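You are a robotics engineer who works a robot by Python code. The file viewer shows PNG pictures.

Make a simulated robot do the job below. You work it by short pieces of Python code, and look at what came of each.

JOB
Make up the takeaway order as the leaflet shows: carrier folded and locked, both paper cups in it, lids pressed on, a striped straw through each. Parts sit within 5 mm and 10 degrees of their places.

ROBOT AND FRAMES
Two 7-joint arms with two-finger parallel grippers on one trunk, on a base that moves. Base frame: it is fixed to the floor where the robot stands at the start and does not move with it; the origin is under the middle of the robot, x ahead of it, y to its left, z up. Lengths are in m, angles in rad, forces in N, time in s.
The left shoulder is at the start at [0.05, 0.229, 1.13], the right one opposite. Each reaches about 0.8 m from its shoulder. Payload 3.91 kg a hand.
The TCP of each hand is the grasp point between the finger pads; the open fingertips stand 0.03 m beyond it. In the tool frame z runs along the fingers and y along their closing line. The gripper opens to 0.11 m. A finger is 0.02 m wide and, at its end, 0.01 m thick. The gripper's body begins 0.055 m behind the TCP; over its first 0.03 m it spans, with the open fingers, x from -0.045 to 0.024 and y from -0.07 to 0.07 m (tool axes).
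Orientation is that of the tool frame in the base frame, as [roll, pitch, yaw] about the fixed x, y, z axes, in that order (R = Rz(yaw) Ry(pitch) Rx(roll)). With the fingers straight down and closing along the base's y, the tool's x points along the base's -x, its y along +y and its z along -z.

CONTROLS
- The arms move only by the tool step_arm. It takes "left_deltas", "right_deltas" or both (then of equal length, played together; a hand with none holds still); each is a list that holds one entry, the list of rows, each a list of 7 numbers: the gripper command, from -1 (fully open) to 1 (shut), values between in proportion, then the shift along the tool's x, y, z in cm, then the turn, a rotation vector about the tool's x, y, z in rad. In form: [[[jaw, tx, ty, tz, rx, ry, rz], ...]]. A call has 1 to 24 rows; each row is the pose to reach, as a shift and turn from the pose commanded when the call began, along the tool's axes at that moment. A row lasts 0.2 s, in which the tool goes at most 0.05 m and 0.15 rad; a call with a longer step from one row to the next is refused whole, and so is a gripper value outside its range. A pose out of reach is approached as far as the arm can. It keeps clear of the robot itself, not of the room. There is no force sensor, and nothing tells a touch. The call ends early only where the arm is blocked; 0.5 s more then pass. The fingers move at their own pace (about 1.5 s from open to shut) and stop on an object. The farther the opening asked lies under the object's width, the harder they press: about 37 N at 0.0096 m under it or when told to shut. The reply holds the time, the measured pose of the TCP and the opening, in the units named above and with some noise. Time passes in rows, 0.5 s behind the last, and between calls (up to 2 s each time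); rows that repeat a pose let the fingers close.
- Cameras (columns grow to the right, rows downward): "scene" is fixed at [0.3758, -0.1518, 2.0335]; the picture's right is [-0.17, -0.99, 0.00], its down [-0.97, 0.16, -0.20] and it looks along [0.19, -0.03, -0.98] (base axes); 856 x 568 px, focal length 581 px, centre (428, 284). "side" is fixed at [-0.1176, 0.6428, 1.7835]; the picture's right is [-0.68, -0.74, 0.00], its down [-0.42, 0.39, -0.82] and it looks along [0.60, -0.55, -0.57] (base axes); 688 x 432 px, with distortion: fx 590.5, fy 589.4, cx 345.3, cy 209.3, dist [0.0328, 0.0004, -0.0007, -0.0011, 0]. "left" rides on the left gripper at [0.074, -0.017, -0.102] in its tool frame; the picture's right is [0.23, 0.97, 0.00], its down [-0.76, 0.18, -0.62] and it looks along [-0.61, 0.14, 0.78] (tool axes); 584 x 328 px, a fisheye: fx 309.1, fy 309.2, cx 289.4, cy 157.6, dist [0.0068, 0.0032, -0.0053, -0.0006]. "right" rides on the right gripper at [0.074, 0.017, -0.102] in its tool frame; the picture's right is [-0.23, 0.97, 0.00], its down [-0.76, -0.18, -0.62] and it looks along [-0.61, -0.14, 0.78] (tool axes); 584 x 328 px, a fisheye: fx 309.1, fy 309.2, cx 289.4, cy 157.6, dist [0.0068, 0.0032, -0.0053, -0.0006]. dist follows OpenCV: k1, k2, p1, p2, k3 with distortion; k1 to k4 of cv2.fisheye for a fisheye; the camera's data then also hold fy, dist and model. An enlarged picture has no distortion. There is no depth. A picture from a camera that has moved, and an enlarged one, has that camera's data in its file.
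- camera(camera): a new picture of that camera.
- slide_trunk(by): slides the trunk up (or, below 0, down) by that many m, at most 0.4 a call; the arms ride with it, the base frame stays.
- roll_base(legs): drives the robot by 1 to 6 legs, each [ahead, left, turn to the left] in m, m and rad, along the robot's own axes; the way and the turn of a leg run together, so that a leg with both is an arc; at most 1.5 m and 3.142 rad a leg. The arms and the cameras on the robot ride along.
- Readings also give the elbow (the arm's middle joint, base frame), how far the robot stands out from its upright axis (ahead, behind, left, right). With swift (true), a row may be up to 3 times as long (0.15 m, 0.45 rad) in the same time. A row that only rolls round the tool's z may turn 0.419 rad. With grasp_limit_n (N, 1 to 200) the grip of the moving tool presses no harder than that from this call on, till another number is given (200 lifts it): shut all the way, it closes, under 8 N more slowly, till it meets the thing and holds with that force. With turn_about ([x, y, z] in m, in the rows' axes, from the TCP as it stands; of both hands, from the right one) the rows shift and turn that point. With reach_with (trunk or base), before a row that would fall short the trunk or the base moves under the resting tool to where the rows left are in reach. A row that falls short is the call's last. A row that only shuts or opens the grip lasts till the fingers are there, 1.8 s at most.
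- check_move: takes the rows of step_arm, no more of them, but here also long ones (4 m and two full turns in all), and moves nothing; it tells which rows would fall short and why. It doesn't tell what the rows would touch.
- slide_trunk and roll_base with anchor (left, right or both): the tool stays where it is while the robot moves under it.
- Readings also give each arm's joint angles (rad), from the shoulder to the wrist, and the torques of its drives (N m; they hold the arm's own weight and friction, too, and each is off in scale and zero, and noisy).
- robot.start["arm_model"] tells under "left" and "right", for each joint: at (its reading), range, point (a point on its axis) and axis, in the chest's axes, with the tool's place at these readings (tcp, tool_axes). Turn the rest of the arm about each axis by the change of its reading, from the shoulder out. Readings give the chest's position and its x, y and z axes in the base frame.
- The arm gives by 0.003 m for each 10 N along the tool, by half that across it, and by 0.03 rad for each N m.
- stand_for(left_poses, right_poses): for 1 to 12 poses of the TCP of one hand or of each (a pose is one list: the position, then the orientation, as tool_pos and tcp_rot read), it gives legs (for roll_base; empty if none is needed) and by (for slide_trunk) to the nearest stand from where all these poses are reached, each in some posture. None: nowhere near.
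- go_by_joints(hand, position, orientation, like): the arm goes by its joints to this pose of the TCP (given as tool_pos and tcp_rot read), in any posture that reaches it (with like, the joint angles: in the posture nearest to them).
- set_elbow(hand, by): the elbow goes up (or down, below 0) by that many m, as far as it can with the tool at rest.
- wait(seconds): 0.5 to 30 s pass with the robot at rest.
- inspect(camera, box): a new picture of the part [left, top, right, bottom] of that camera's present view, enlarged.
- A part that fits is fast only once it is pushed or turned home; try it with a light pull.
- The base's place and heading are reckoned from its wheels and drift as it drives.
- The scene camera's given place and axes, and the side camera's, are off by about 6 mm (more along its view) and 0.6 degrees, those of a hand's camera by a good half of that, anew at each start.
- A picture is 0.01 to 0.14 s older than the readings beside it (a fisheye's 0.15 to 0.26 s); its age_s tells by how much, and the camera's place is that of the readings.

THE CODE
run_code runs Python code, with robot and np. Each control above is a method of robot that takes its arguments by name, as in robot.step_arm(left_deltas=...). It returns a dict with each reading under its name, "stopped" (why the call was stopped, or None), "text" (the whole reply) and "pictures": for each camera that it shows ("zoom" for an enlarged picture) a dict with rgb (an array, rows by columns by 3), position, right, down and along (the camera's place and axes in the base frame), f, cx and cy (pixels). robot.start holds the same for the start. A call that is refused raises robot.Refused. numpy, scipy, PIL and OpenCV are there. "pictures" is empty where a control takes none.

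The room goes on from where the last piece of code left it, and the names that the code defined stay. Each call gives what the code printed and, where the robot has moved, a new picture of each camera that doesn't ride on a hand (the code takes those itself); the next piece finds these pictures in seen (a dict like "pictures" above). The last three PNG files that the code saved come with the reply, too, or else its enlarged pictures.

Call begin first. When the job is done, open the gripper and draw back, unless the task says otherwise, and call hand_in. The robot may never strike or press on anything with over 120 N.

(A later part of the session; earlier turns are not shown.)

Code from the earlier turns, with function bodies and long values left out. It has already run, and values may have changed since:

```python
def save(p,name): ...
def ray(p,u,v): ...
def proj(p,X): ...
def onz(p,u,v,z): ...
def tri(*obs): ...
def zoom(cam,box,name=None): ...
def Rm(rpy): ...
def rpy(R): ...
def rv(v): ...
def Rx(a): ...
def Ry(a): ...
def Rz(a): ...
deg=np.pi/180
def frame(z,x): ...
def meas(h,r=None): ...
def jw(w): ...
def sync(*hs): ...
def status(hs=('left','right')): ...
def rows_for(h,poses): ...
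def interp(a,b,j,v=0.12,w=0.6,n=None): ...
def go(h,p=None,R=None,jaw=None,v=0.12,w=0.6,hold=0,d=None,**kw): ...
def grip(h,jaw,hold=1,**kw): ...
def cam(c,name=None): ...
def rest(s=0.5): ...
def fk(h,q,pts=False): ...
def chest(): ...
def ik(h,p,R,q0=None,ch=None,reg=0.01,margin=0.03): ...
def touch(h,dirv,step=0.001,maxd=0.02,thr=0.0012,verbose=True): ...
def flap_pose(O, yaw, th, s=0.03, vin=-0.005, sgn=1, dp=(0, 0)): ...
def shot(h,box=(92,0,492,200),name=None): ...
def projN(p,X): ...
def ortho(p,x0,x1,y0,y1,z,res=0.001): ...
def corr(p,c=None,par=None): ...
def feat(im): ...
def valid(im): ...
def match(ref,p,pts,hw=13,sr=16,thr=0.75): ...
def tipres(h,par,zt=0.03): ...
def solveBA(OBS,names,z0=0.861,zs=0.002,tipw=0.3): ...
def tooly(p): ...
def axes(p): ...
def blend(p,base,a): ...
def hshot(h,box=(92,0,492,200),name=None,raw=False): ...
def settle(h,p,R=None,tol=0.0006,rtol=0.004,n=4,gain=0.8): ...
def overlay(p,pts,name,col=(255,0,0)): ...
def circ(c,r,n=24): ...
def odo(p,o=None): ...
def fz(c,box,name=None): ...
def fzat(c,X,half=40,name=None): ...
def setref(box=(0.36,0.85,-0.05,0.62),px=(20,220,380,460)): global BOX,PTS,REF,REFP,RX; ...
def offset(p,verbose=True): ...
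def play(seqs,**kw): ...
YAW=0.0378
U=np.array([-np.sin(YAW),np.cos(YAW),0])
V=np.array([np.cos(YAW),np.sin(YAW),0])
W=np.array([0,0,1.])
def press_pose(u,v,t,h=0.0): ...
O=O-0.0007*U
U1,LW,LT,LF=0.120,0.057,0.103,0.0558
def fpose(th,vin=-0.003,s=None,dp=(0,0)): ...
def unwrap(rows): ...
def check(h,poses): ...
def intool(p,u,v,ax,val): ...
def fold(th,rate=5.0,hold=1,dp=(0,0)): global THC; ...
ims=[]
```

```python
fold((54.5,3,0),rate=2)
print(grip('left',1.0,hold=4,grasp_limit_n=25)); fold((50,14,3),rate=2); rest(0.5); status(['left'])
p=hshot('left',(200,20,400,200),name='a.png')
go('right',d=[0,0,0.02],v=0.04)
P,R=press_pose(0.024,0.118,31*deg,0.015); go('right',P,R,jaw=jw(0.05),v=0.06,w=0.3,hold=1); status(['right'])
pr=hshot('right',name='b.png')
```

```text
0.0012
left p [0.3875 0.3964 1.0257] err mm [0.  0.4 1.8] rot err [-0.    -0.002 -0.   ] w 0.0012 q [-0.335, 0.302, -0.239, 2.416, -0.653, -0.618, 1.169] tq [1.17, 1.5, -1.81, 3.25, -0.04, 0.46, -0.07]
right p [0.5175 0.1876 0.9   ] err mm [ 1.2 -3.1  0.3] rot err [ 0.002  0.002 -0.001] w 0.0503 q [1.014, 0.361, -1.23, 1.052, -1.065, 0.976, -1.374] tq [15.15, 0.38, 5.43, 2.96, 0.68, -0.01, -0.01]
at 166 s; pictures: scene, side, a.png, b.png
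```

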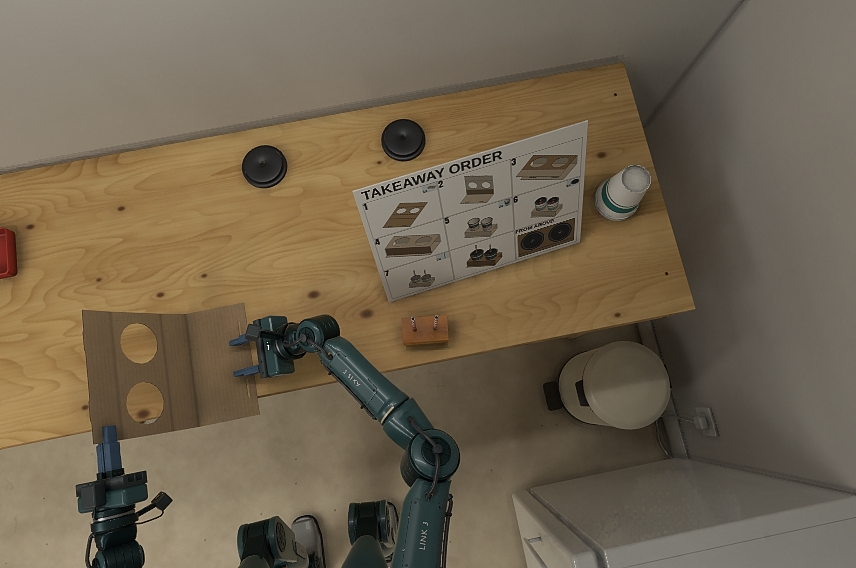

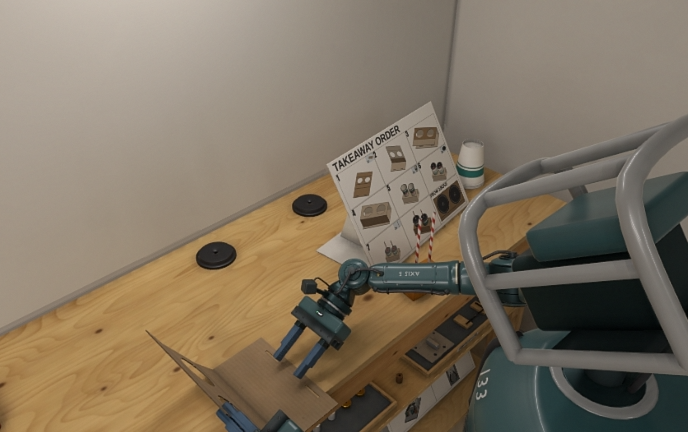

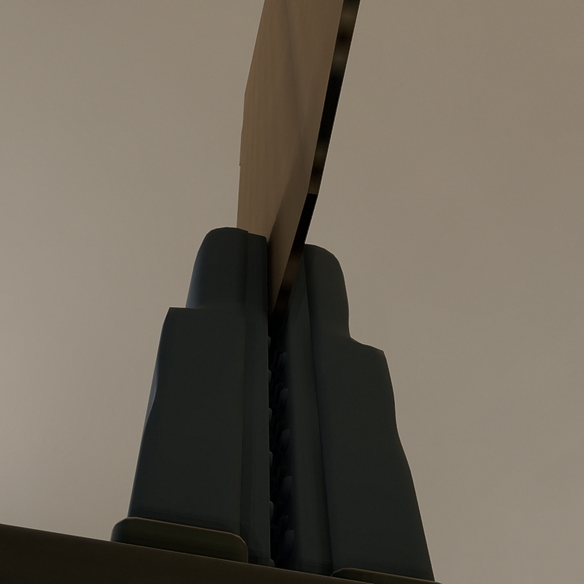

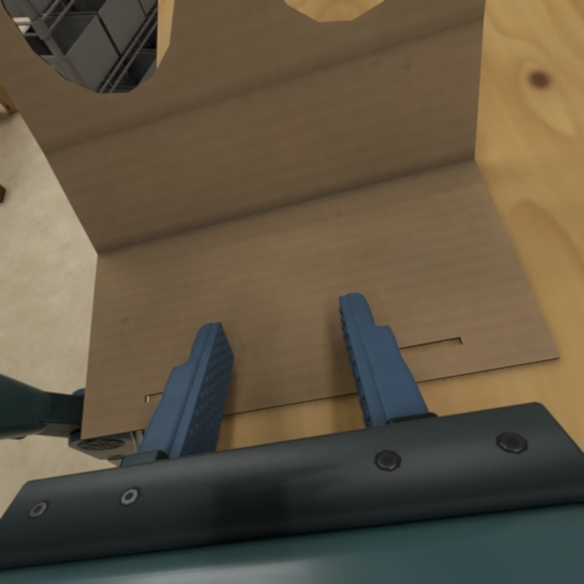

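```python
print('f3 in tool',intool(p,314,194,2,0.002)*1000)
P,R=press_pose(0.022,0.118,31*deg,0.002); go('right',P,R,v=0.03,hold=1); status(['right'])
print(touch('right',[0,0,-1],step=0.0015,maxd=0.012,thr=0.003)); status(['right'])
pr=hshot('right',name='b.png')
Sz=fzat('scene',O+0.06*U+0.115*V,62,'c.png')
def basepts(O_,yaw):
    u=np.array([-np.sin(yaw),np.cos(yaw),0]); v=np.array([np.cos(yaw),np.sin(yaw),0])
    L=[(0,0),(0,.23),(.12,0),(.12,.23)]+[(a,b) for a in(0.015,0.019) for b in(0.035,0.074,0.156,0.195)]
    return [np.array([O_[0],O_[1],0.862])+a*u+b*v for a,b in L]
overlay(Sz,basepts(O,YAW),'c.png'); overlay(pr,basepts(O,YAW),'b.png');
```

```text
f3 in tool [29.3504 -1.2367  2.    ]
right p [0.5172 0.1861 0.8867] err mm [ 0.8 -2.6 -0. ] rot err [-0.001  0.004 -0.   ] w 0.0503 q [0.995, 0.344, -1.227, 1.012, -1.061, 0.979, -1.412] tq [14.71, 0.25, 5.55, 3.07, 0.63, -0.11, -0.06]
[0.5178 0.1867 0.8858] 0.6 [13.85, 0.44, 4.8, 2.48, 0.48, -0.01, -0.03]
[0.5185 0.1881 0.8858] 2.1 [11.69, 1.57, 3.7, 2.31, 0.04, 0.08, -0.08]
[0.5175 0.1866 0.8859] 3.7 [10.73, 1.73, 3.02, 1.63, -0.21, 0.04, -0.03]
True
right p [0.5175 0.1866 0.8859] err mm [ 1.1 -2.1  3.7] rot err [ 0.008 -0.     0.002] w 0.0503 q [0.988, 0.34, -1.22, 1.004, -1.054, 0.979, -1.429] tq [10.73, 1.73, 3.02, 1.63, -0.21, 0.04, -0.03]
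at 169 s; pictures: scene, side, c.png, b.png
```

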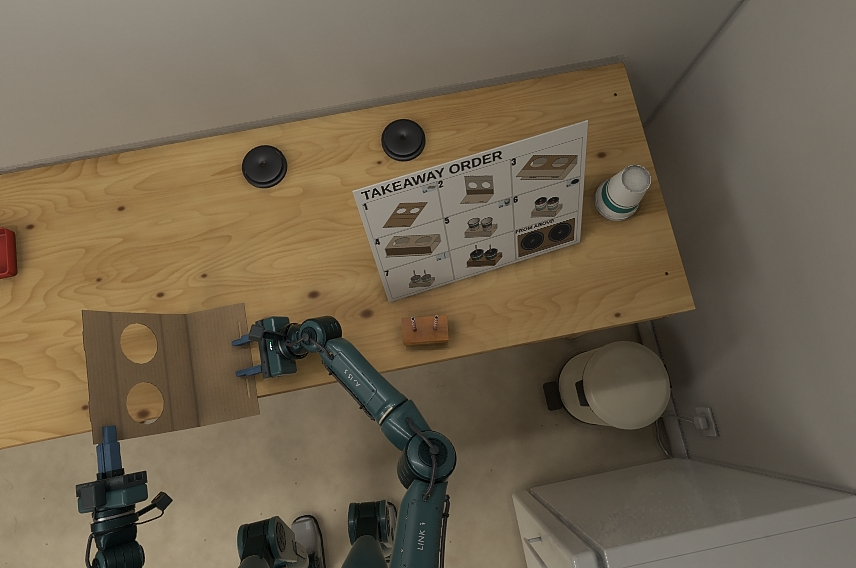

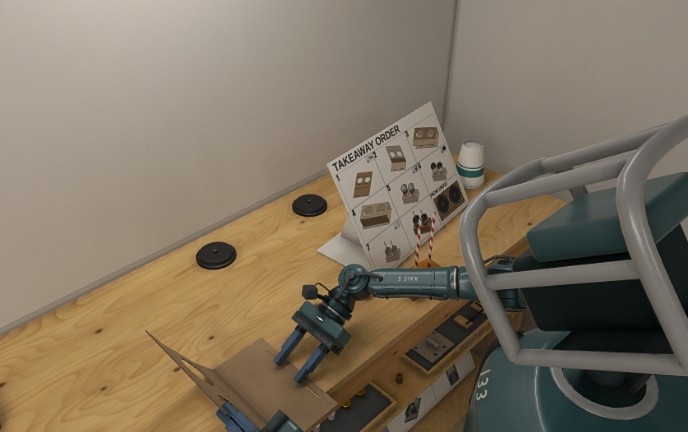

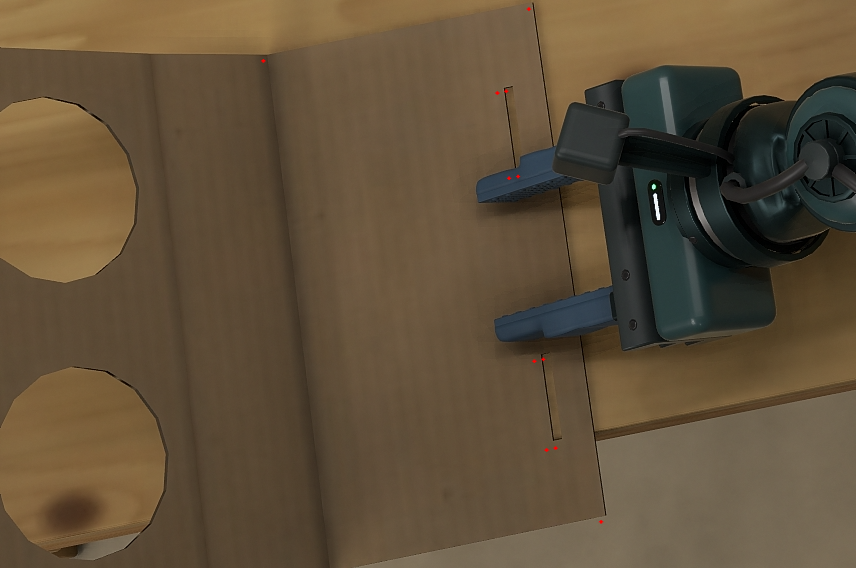

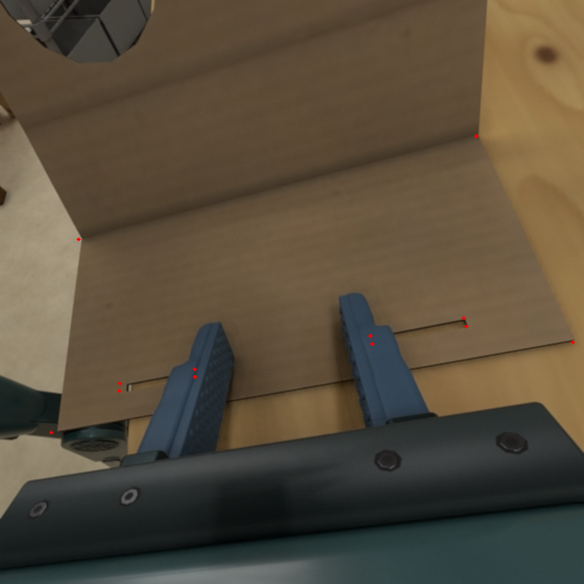

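```python
O=O-0.002*U; SG=0.0295
fold((90,17,3),rate=3); status()
fold((120,15,-2),rate=3,hold=4); status()
pr=hshot('right',name='b.png'); p=hshot('left',name='a.png')
```

```text
left p [0.3921 0.2584 1.0436] err mm [-0.5 -2.   0.4] rot err [-0.001  0.002  0.002] w 0.0012 q [-0.017, 0.157, -0.777, 2.278, -1.03, -1.014, 0.522] tq [3.02, -1.95, -1.52, 4.44, -0.35, 0.56, -0.13]
right p [0.5175 0.1864 0.8859] err mm [ 1.1 -2.3  3.7] rot err [ 0.008 -0.     0.001] w 0.0503 q [0.988, 0.342, -1.22, 1.005, -1.052, 0.979, -1.429] tq [11.51, 1.05, 3.11, 1.24, -0.24, 0.08, -0.09]
left p [0.3967 0.179  1.0031] err mm [ 1.  -0.2 -0.7] rot err [-0.001 -0.001 -0.004] w 0.0012 q [0.157, 0.098, -1.042, 1.998, -1.19, -1.187, 0.372] tq [4.24, -4.45, -1.4, 4.85, -0.76, 0.61, -0.03]
right p [0.5175 0.1865 0.8859] err mm [ 1.1 -2.2  3.7] rot err [ 0.008 -0.     0.002] w 0.0503 q [0.988, 0.342, -1.22, 1.004, -1.052, 0.981, -1.429] tq [11.61, 1.18, 2.94, 1.33, -0.27, 0.13, -0.03]
at 176 s; pictures: scene, side, b.png, a.png
```

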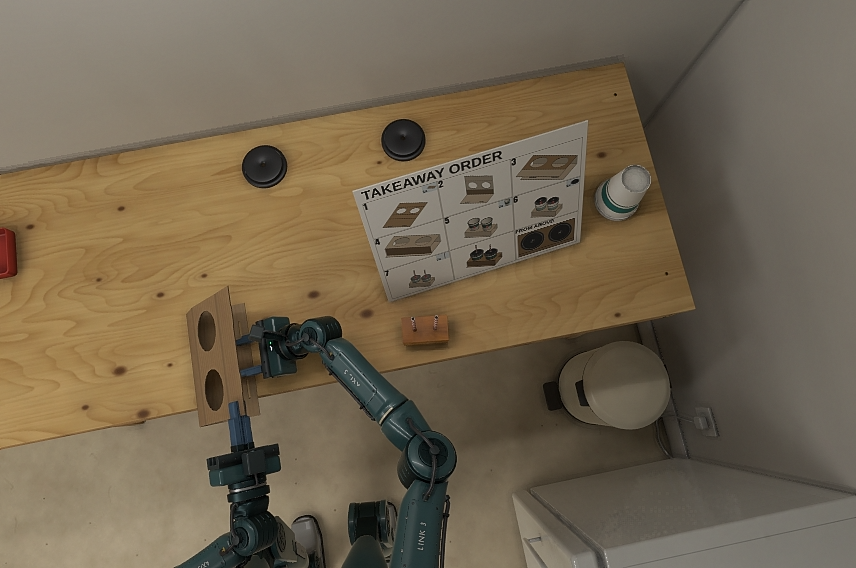

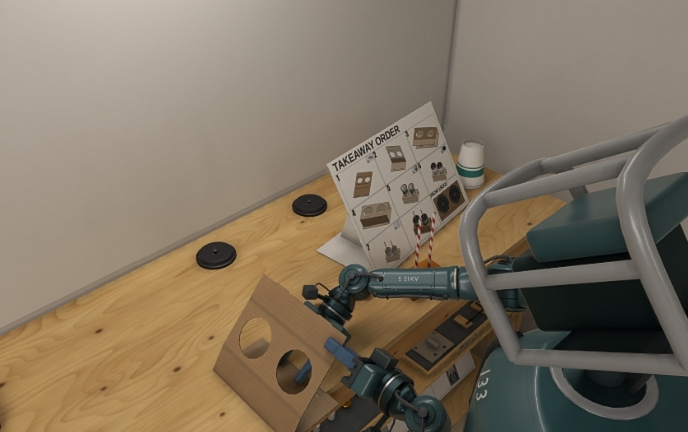

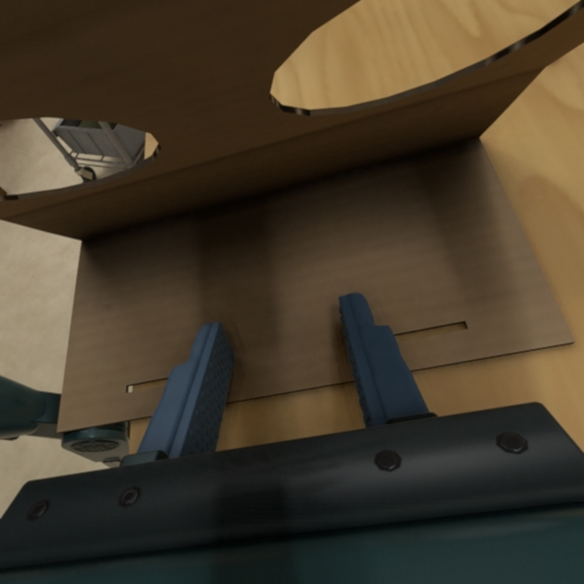

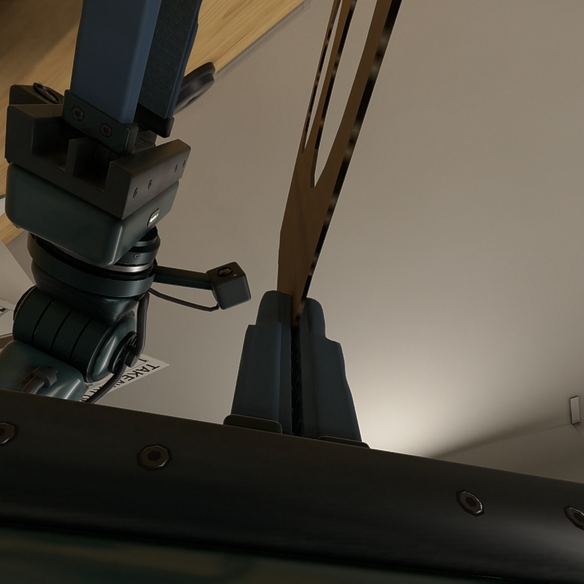

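```python
def chain(th):
    a=np.cumsum(np.array(th)*deg); P=[np.array([U1,0.])]
    for L,x in zip((LW,LT,LF+0.0016),a): P.append(P[-1]+L*np.array([np.cos(x),np.sin(x)]))
    return np.array(P)
def clear(th):
    tp,tR=meas('right'); P=chain(th); pts=np.vstack([np.linspace(P[i],P[i+1],30) for i in(1,2)])
    X=(O+np.outer(pts[:,0],U)+np.outer(pts[:,1],W)+0.115*V-tp)@tR; x,z=X[:,0],X[:,2]
    def box(x0,x1,z0,z1): return np.hypot(np.maximum(np.maximum(x0-x,x-x1),0),np.maximum(np.maximum(z0-z,z-z1),0)).min()
    return np.round(np.array([box(-.01,.01,-.055,.03),box(-.045,.026,-.12,-.055),np.hypot(x-0.078,z+0.108).min()-0.024,P[-1][1]])*1000,0)
def clearpath(L):
    for a,b in zip(L[:-1],L[1:]):
        print(b,np.min([clear(np.array(a)+(np.array(b)-np.array(a))*k/10) for k in range(11)],0))
L=[(120,15,-2),(90,40,8),(75,90,10),(62,110,12)]
clearpath(L+[(75,60,60),(80,55,118),(80,75,105)])
for t in L[1:]: fold(t,rate=3); status(['left'])
pr=hshot('right',name='b.png'); p=hshot('left',name='a.png')
```

```text
(90, 40, 8) [ 63.  69.  12. 164.]
(75, 90, 10) [31. 15. 18. 87.]
(62, 110, 12) [13. 14. 44. 61.]
(75, 60, 60) [13. 21. 44. 61.]
(80, 55, 118) [50. 50. 44. 74.]
(80, 75, 105) [18. 64. 77. 43.]
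left p [0.3945 0.2123 1.017 ] err mm [ 0.1 -0.2  1.4] rot err [-0.008 -0.003 -0.01 ] w 0.0012 q [0.148, 0.192, -1.002, 2.119, -1.115, -1.18, 0.248] tq [2.63, -1.6, -0.4, 3.42, -0.46, -0.35, -0.11]
left p [0.3945 0.1844 0.9442] err mm [-0.9 -2.2 -0.1] rot err [-0.001 -0.002 -0.006] w 0.0012 q [0.199, 0.194, -1.145, 1.862, -1.237, -1.225, -0.112] tq [4.15, -2.34, 0.17, 4.46, -0.99, -0.14, -0.08]
left p [0.3949 0.1947 0.9221] err mm [-0.1 -1.3 -0.5] rot err [-0.007 -0.    -0.007] w 0.0012 q [0.209, 0.239, -1.175, 1.829, -1.243, -1.232, -0.185] tq [4.66, -1.84, 0.73, 4.8, -0.92, -0.48, -0.12]
at 182 s; pictures: scene, side, b.png, a.png
```

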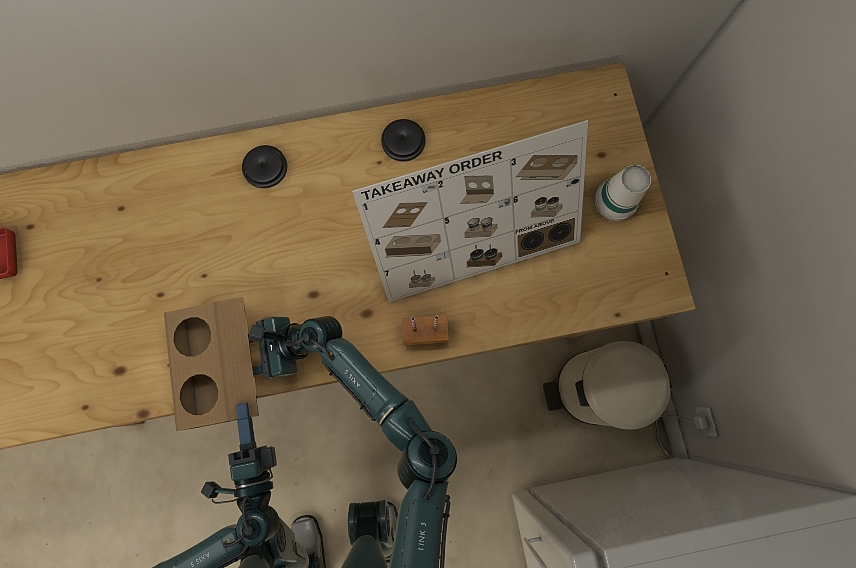

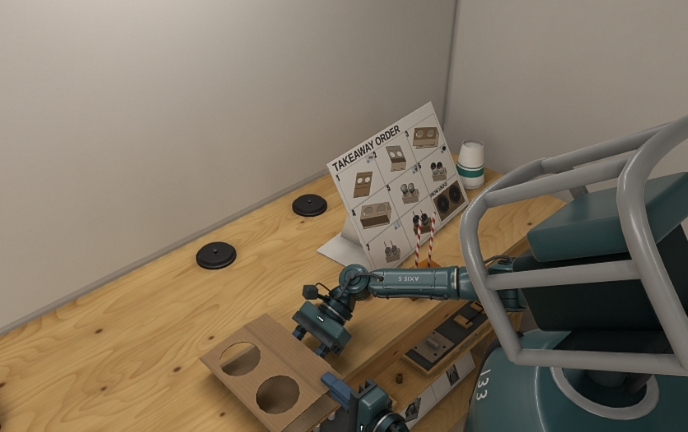

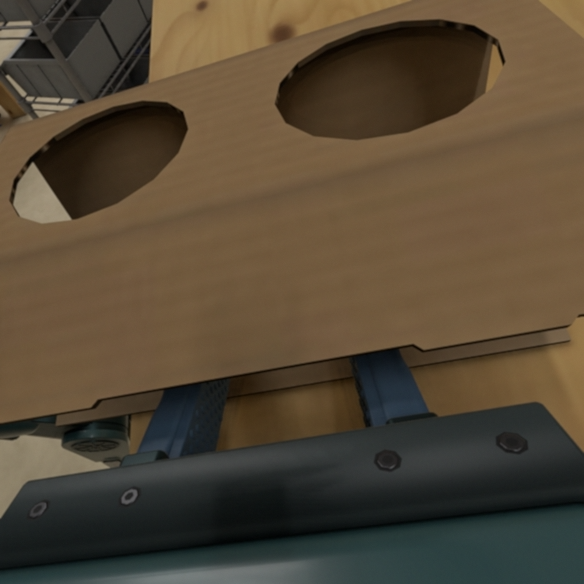

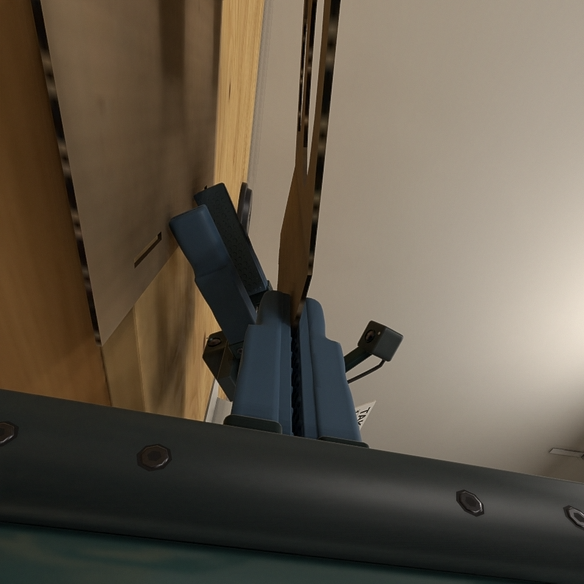

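```python
L=[(62,110,12),(62,85,35),(68,65,80),(70,65,116),(62,64,75)]
clearpath(L)
for t in L[1:4]: fold(t,rate=3); status(['left'])
p=hshot('left',name='a.png')
fold(L[4],rate=3); status()
pr=hshot('right',name='b.png')
```

```text
(62, 85, 35) [13. 23. 47. 61.]
(68, 65, 80) [59. 46. 47. 97.]
(70, 65, 116) [54. 60. 67. 72.]
(62, 64, 75) [54. 70. 68. 72.]
left p [0.3947 0.212  0.9657] err mm [0.3 0.4 0.3] rot err [-0.001 -0.001 -0.008] w 0.0012 q [0.211, 0.281, -1.124, 1.993, -1.161, -1.237, -0.297] tq [5.24, -1.31, 1.62, 4.59, -1.15, -0.1, -0.14]
left p [0.3942 0.2269 0.9722] err mm [ 0.3 -0.1  0.1] rot err [0.001 0.001 0.002] w 0.0012 q [0.279, 0.351, -1.183, 2.04, -1.107, -1.316, -0.815] tq [5.92, -1.11, 0.51, 4.74, -1.03, 0.32, -0.19]
left p [0.3942 0.2382 0.9577] err mm [ 0.8  0.5 -0.8] rot err [ 0.001 -0.002  0.004] w 0.0012 q [0.356, 0.421, -1.281, 2.025, -1.082, -1.381, -1.377] tq [5.79, -0.58, 1.0, 4.33, -0.93, 0.03, -0.21]
left p [0.3923 0.2398 0.9834] err mm [-1.1  0.5  0.3] rot err [-0.002 -0.001 -0.004] w 0.0012 q [0.246, 0.375, -1.126, 2.1, -1.089, -1.279, -0.649] tq [4.91, -1.78, 0.59, 4.95, -0.87, 0.12, -0.14]
right p [0.5174 0.1863 0.8858] err mm [ 1.  -2.4  3.6] rot err [0.009 0.002 0.001] w 0.0503 q [0.988, 0.342, -1.22, 1.005, -1.052, 0.981, -1.429] tq [11.47, 1.5, 2.6, 1.55, -0.3, 0.04, -0.05]
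at 194 s; pictures: scene, side, a.png, b.png
```

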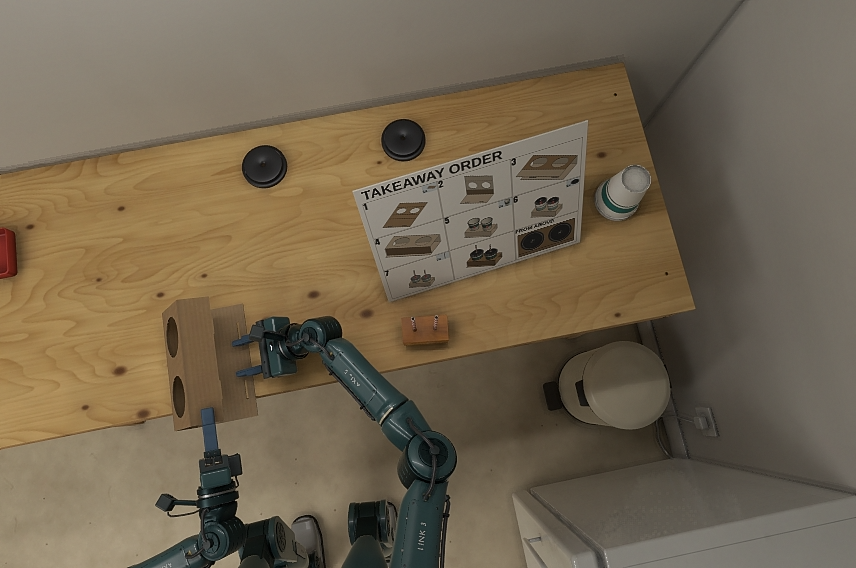

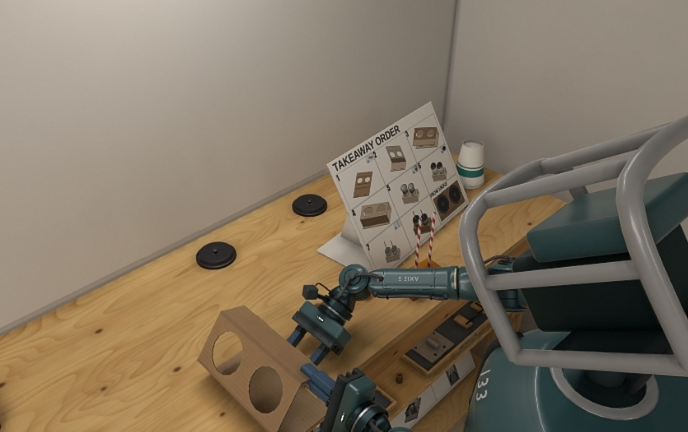

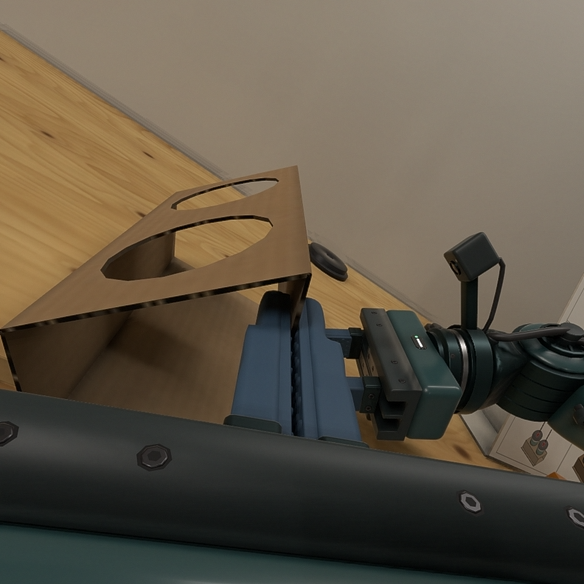

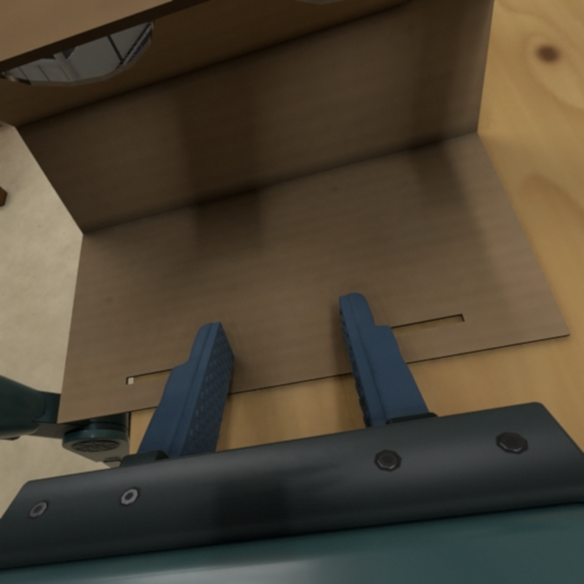

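```python
go('right',d=[0,0,0.012],v=0.03,hold=1); go('right',d=-0.018*U,v=0.04,hold=2); rest(0.5); status()
pr=hshot('right',(120,0,500,220),name='b.png')
Sz=fzat('scene',O+0.04*U+0.115*V,64,'c.png')
overlay(Sz,basepts(O,YAW),'c.png'); overlay(pr,basepts(O,YAW),'b.png');
```

```text
left p [0.3923 0.2398 0.9835] err mm [-1.1  0.5  0.4] rot err [ 0.     0.001 -0.002] w 0.0012 q [0.246, 0.375, -1.127, 2.101, -1.091, -1.281, -0.653] tq [5.04, -1.39, 0.72, 4.51, -0.92, 0.23, -0.06]
right p [0.5162 0.1701 0.8934] err mm [-0.9 -0.6 -0.8] rot err [0.    0.001 0.001] w 0.0503 q [0.995, 0.393, -1.215, 1.054, -1.054, 0.997, -1.408] tq [14.77, 0.49, 5.55, 2.87, 0.65, -0.07, -0.02]
at 197 s; pictures: scene, side, c.png, b.png
```

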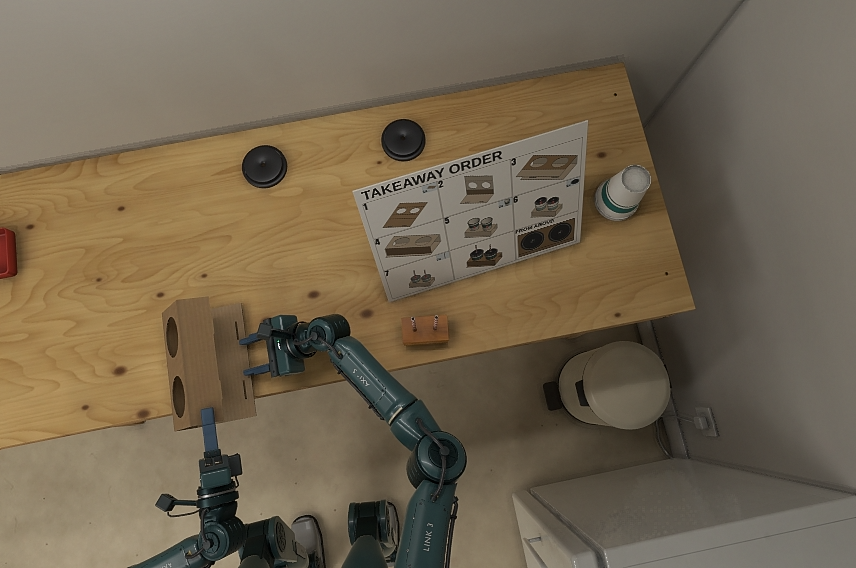

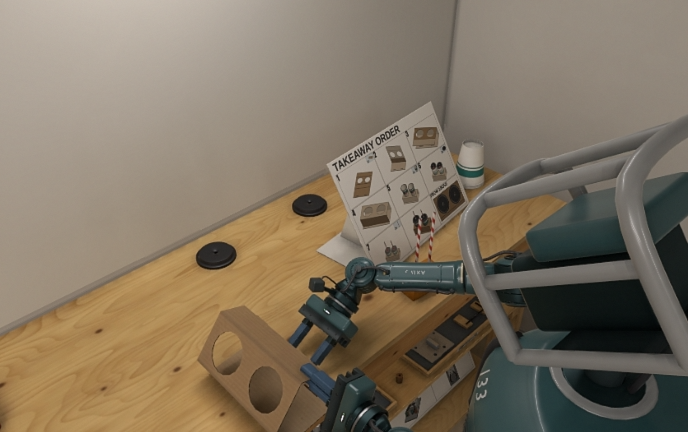

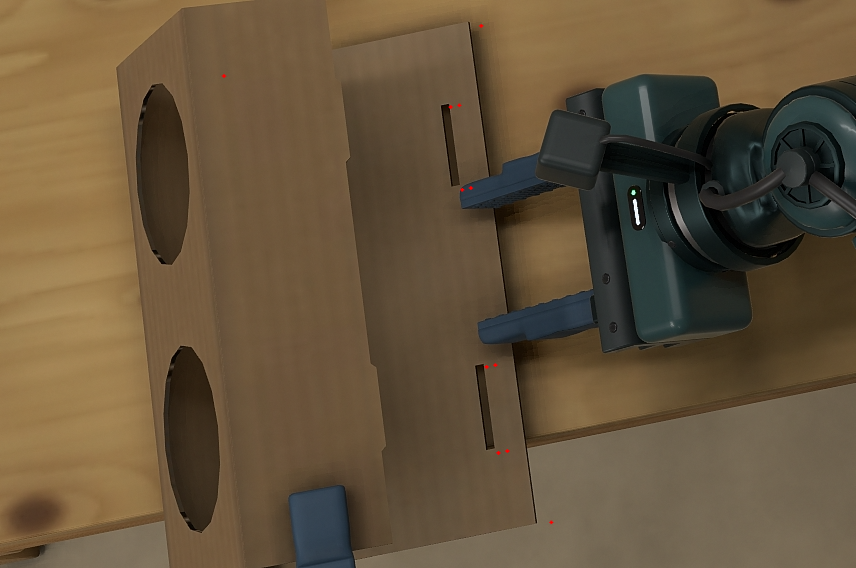

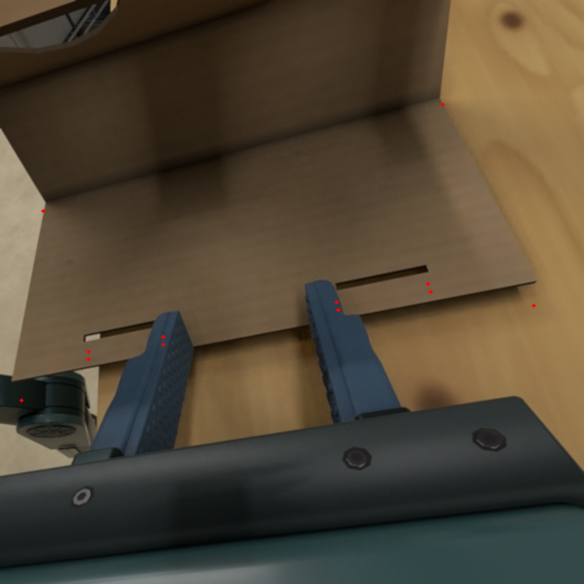

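```python
go('right',d=[0,0,0.005],v=0.03); go('right',d=0.0045*U,v=0.03,hold=1)
go('right',d=[0,0,-0.011],v=0.015,hold=1); status(['right'])
print(touch('right',[0,0,-1],step=0.0015,maxd=0.012,thr=0.0035)); status(['right'])
pr=hshot('right',(120,0,500,220),name='b.png')
Sz=fzat('scene',O+0.04*U+0.115*V,64,'c.png')
overlay(Sz,basepts(O,YAW),'c.png'); overlay(pr,basepts(O,YAW),'b.png');
tp,tR=meas('right'); print('contact u',(tp+tR@[-0.01,0,0.03]-O)@U,'upper corner',(tp+tR@[0.01,0,0.03]-O)@U)
```

```text
right p [0.5186 0.1732 0.8861] err mm [ 1.7 -2.  -2.1] rot err [0.002 0.002 0.002] w 0.0503 q [0.988, 0.374, -1.213, 1.023, -1.054, 0.998, -1.428] tq [14.14, 0.35, 5.48, 2.66, 0.71, -0.02, -0.04]
[0.5184 0.1737 0.8874] 2.8 [14.13, 0.2, 5.27, 2.51, 0.67, -0.06, -0.06]
[0.5175 0.1737 0.8862] 3.1 [13.44, 0.95, 4.88, 2.82, 0.5, 0.01, -0.04]
[0.5177 0.1737 0.8861] 4.5 [12.21, 0.64, 3.9, 1.75, 0.19, 0.16, -0.07]
True
right p [0.5177 0.1737 0.8861] err mm [ 0.8 -1.5  2.4] rot err [ 0.002 -0.    -0.001] w 0.0503 q [0.986, 0.367, -1.211, 1.012, -1.052, 0.998, -1.435] tq [12.21, 0.64, 3.9, 1.75, 0.19, 0.16, -0.07]
contact u 0.009021069779603399 upper corner 0.019283132324925373
at 200 s; pictures: scene, side, c.png, b.png
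```

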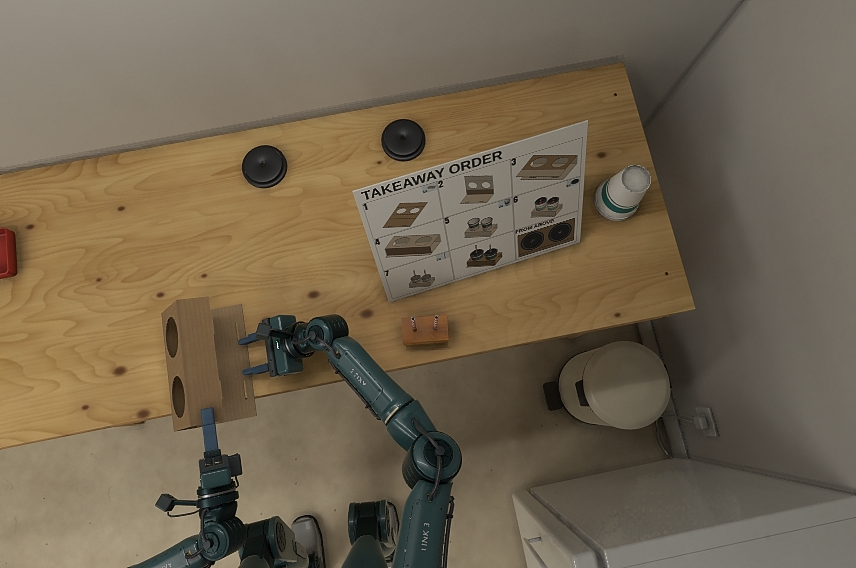

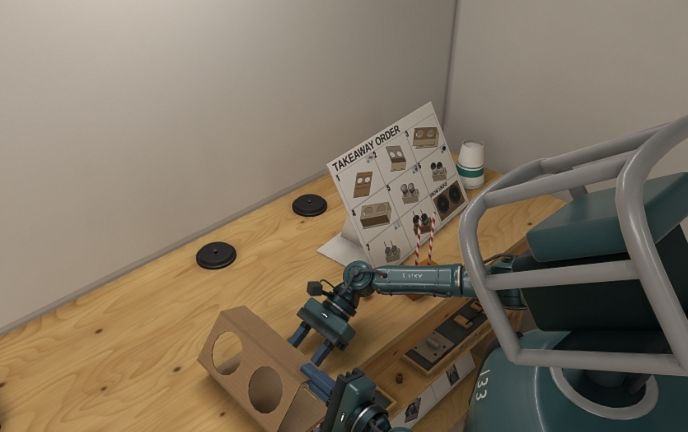

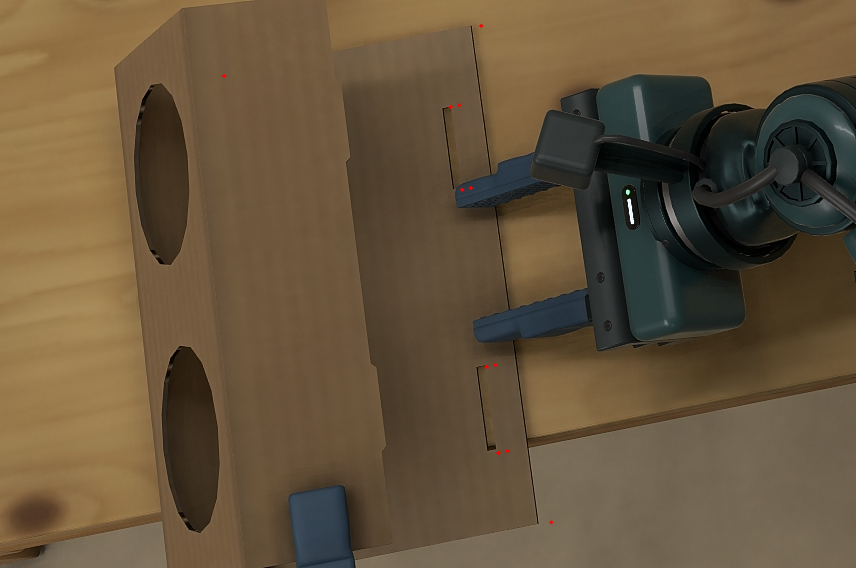

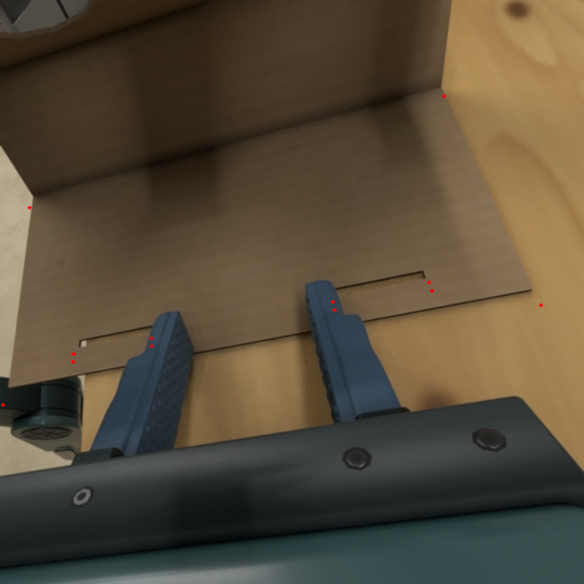

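```python
def uv_(X): return np.array([(X-O)@U,(X-O)@V,X[2]])*1000
for q_ in [(538,523),(471,26),(477,367),(487,450),(496,449),(443,108),(451,107)]: print('scene',uv_(onz(Sz,*q_,0.862)).round(1))
for q_ in [(9,386),(532,290),(33,194),(441,88),(79,340),(80,349),(423,271),(425,279)]: print('right',uv_(onz(pr,*q_,0.862)).round(1))
O=O+0.005*U
go('right',d=[0,0,-0.0015])
L=[(62,64,75),(72,75,100),(78,88,104)]
clearpath(L); print(chain(L[-1]))
for t in L[1:]: fold(t,rate=2.5); status()
pr=hshot('right',(120,0,500,220),name='b.png'); p=hshot('left',(150,0,450,200),name='a.png')
```

```text
scene [  5.8   0.7 862. ]
scene [  4.6 230.6 862. ]
scene [ 23.2  74.6 862. ]
scene [ 23.8  37.  862. ]
scene [ 19.8  36.7 862. ]
scene [ 22.5 195.  862. ]
scene [ 18.8 194.8 862. ]
right [  8.7   2.2 862. ]
right [  6.7 229.5 862. ]
right [129.7   1.5 862. ]
right [125.7 230.4 862. ]
right [ 25.5  37.6 862. ]
right [ 20.6  38.4 862. ]
right [ 24.6 194.3 862. ]
right [ 20.7 194.  862. ]
(72, 75, 100) [41. 77. 84. 57.]
(78, 88, 104) [19. 82. 97. 23.]
[[0.12   0.    ]
 [0.1319 0.0558]
 [0.0319 0.0807]
 [0.0319 0.0233]]
left p [0.3945 0.2255 0.9451] err mm [0.6 0.1 1.9] rot err [-0.003 -0.002 -0.003] w 0.0012 q [0.344, 0.377, -1.29, 1.957, -1.112, -1.367, -1.276] tq [6.49, -1.2, 1.51, 4.27, -1.03, 0.02, -0.06]
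right p [0.5189 0.1725 0.8845] err mm [ 2.  -2.7  2.3] rot err [ 0.003 -0.    -0.001] w 0.0503 q [0.983, 0.368, -1.21, 1.016, -1.051, 0.997, -1.438] tq [12.47, 1.19, 3.66, 1.65, 0.0, 0.02, -0.08]
left p [0.3939 0.2191 0.9109] err mm [-0.3  1.5 -0.3] rot err [ 0.003 -0.003 -0.002] w 0.0012 q [0.368, 0.358, -1.363, 1.841, -1.14, -1.388, -1.569] tq [6.35, -1.34, 0.91, 4.43, -0.99, -0.05, -0.11]
right p [0.5176 0.173  0.884 ] err mm [ 0.7 -2.2  1.8] rot err [0.001 0.001 0.003] w 0.0498 q [0.983, 0.368, -1.211, 1.014, -1.052, 0.997, -1.44] tq [13.57, 0.39, 4.39, 2.24, 0.36, -0.23, 0.04]
at 208 s; pictures: scene, side, b.png, a.png
```

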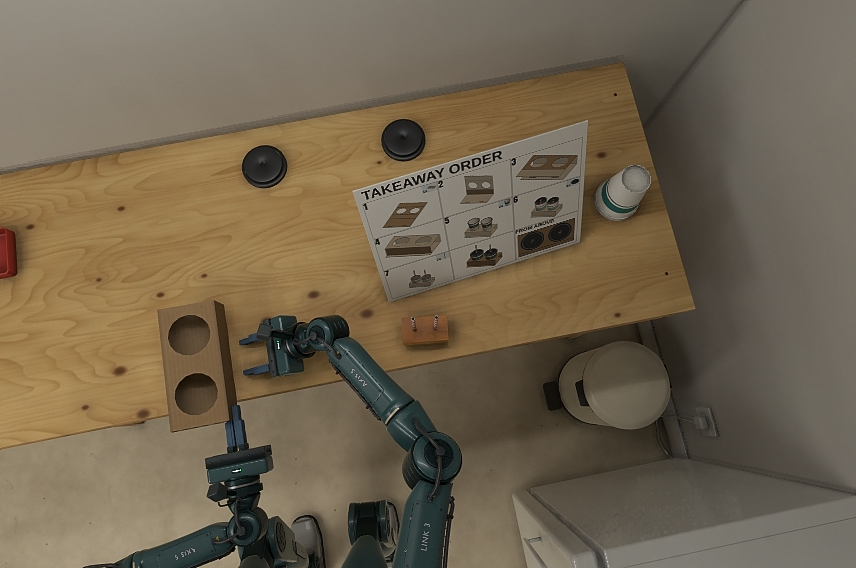

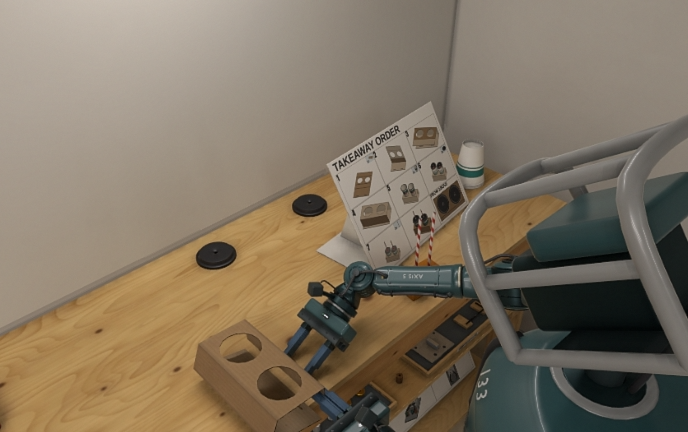

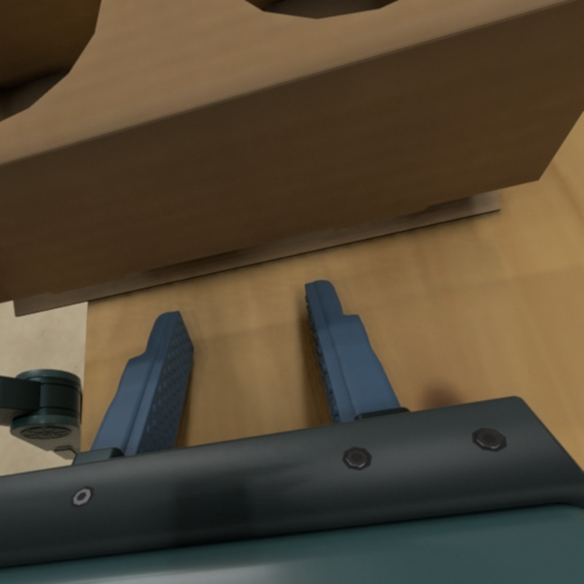

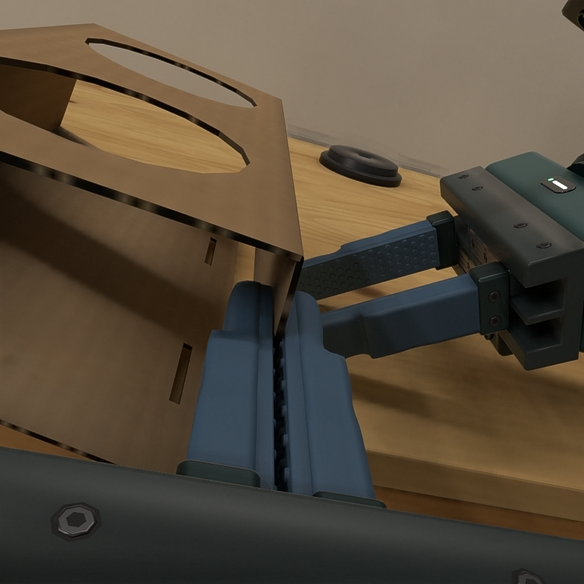

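```python
def onv(p,u,v,vv):
    o,d=ray(p,u,v); X=o+d*((O+vv*V-o)@V)/(d@V); return np.array([(X-O)@U,(X-O)[2]])*1000
go('right',d=[0,0,0.012],v=0.03); go('right',d=-0.02*U,hold=1); rest()
p=hshot('left',(40,0,400,200),name='a.png'); pr=hshot('right',(120,0,500,220),name='b.png')
Dz=fz('side',[170,300,370,432],'c.png')
```

```text
at 210 s; pictures: scene, side, a.png, b.png, c.png
```

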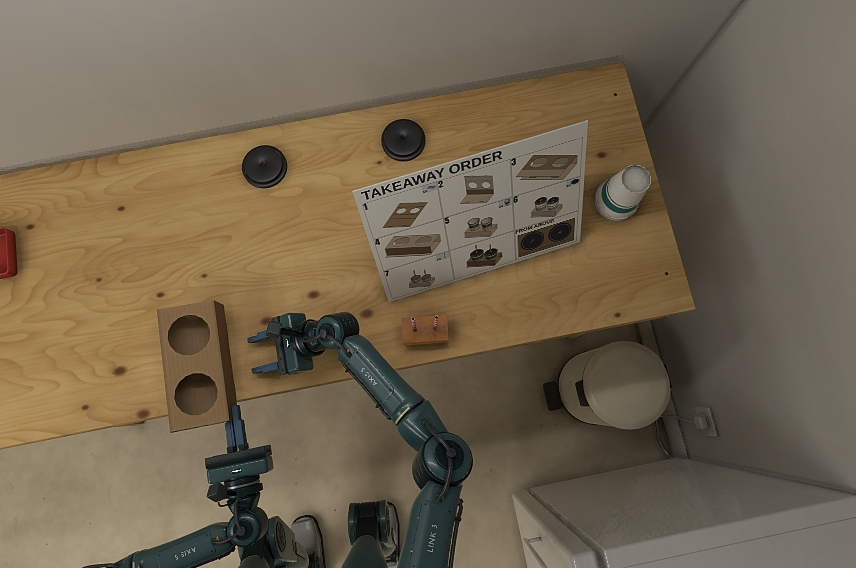

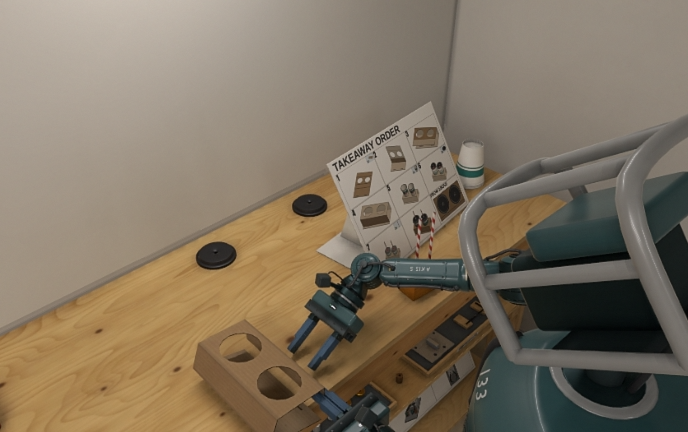

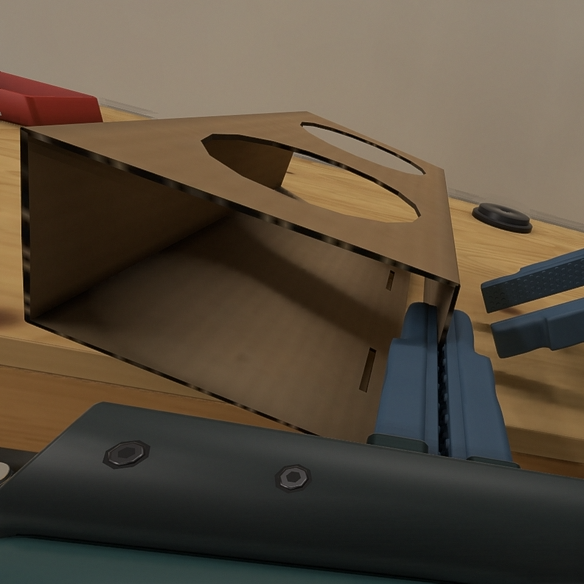

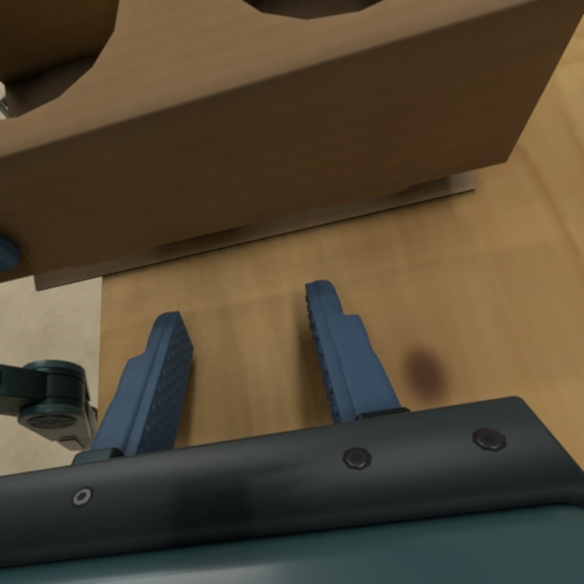

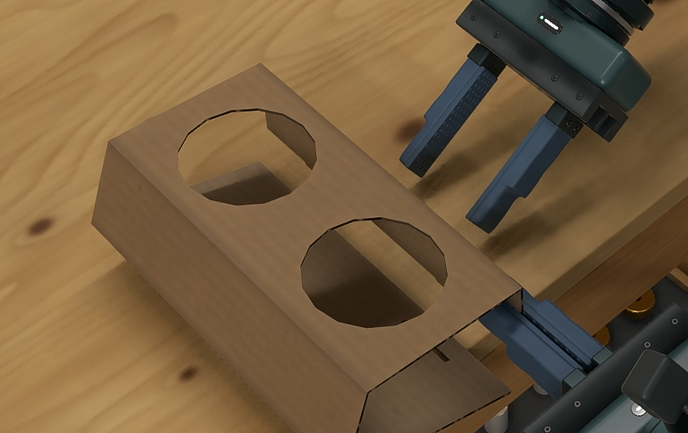

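```python
def shape(p,f1,f2,f3,b,vv=0.0):
    F1,F2,F3,B=[onv(p,*q,vv) for q in(f1,f2,f3,b)]
    ang=lambda d:np.degrees(np.arctan2(d[1],d[0]))%360
    a0=(ang(F1-B)+180)%360-180; a1=ang(F2-F1); a2=ang(F3-F2); tR=p['tool'][1]; a3=ang([-tR[:,0]@U,-tR[2,0]])
    print('f1',F1.round(1),'f2',F2.round(1),'f3',F3.round(1),'len',np.linalg.norm(F2-F1).round(1),np.linalg.norm(F3-F2).round(1),'base tilt %.1f th %.1f %.1f %.1f'%(a0,a1-a0,a2-a1,a3-a2))
    print('lip',(F1+(B-F1)/np.linalg.norm(B-F1)*120).round(1))
shape(p,(27,320),(23,129),(458,285),(316,436))
```

```text
f1 [154.4  40.9] f2 [135.   92.5] f3 [33.2 80.4] len 55.1 102.5 base tilt 19.0 th 91.6 76.1 83.4
lip [41.   1.8]
at 210 s; pictures: none, as the robot has not moved
```

```python
P,R=press_pose(-0.06,0.118,45*deg,0.07); go('right',P,R)
O=O-0.005*U
P,R=fpose((92,78,84)); print(check('left',[(P,R),fpose((90,90,90)),fpose((95,88,100))]))
go('left',d=[0,0,0.008],v=0.03)
go('left',P+[0,0,0.012],R,v=0.04,w=0.25)
go('left',P,R,v=0.02,hold=2); THC=np.array([92,78,84.]); status(['left']); rest()
p=hshot('left',(40,0,400,200),name='a.png')
Dz=fz('side',[170,300,370,432],'c.png')
```

```text
every row is in reach
left p [0.3941 0.1894 0.9072] err mm [-1.2  0.3  0.7] rot err [ 0.001 -0.002  0.004] w 0.0012 q [0.349, 0.262, -1.347, 1.759, -1.171, -1.379, -1.307] tq [5.76, -3.28, 0.66, 4.2, -0.95, 0.03, -0.11]
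at 216 s; pictures: scene, side, a.png, c.png
```

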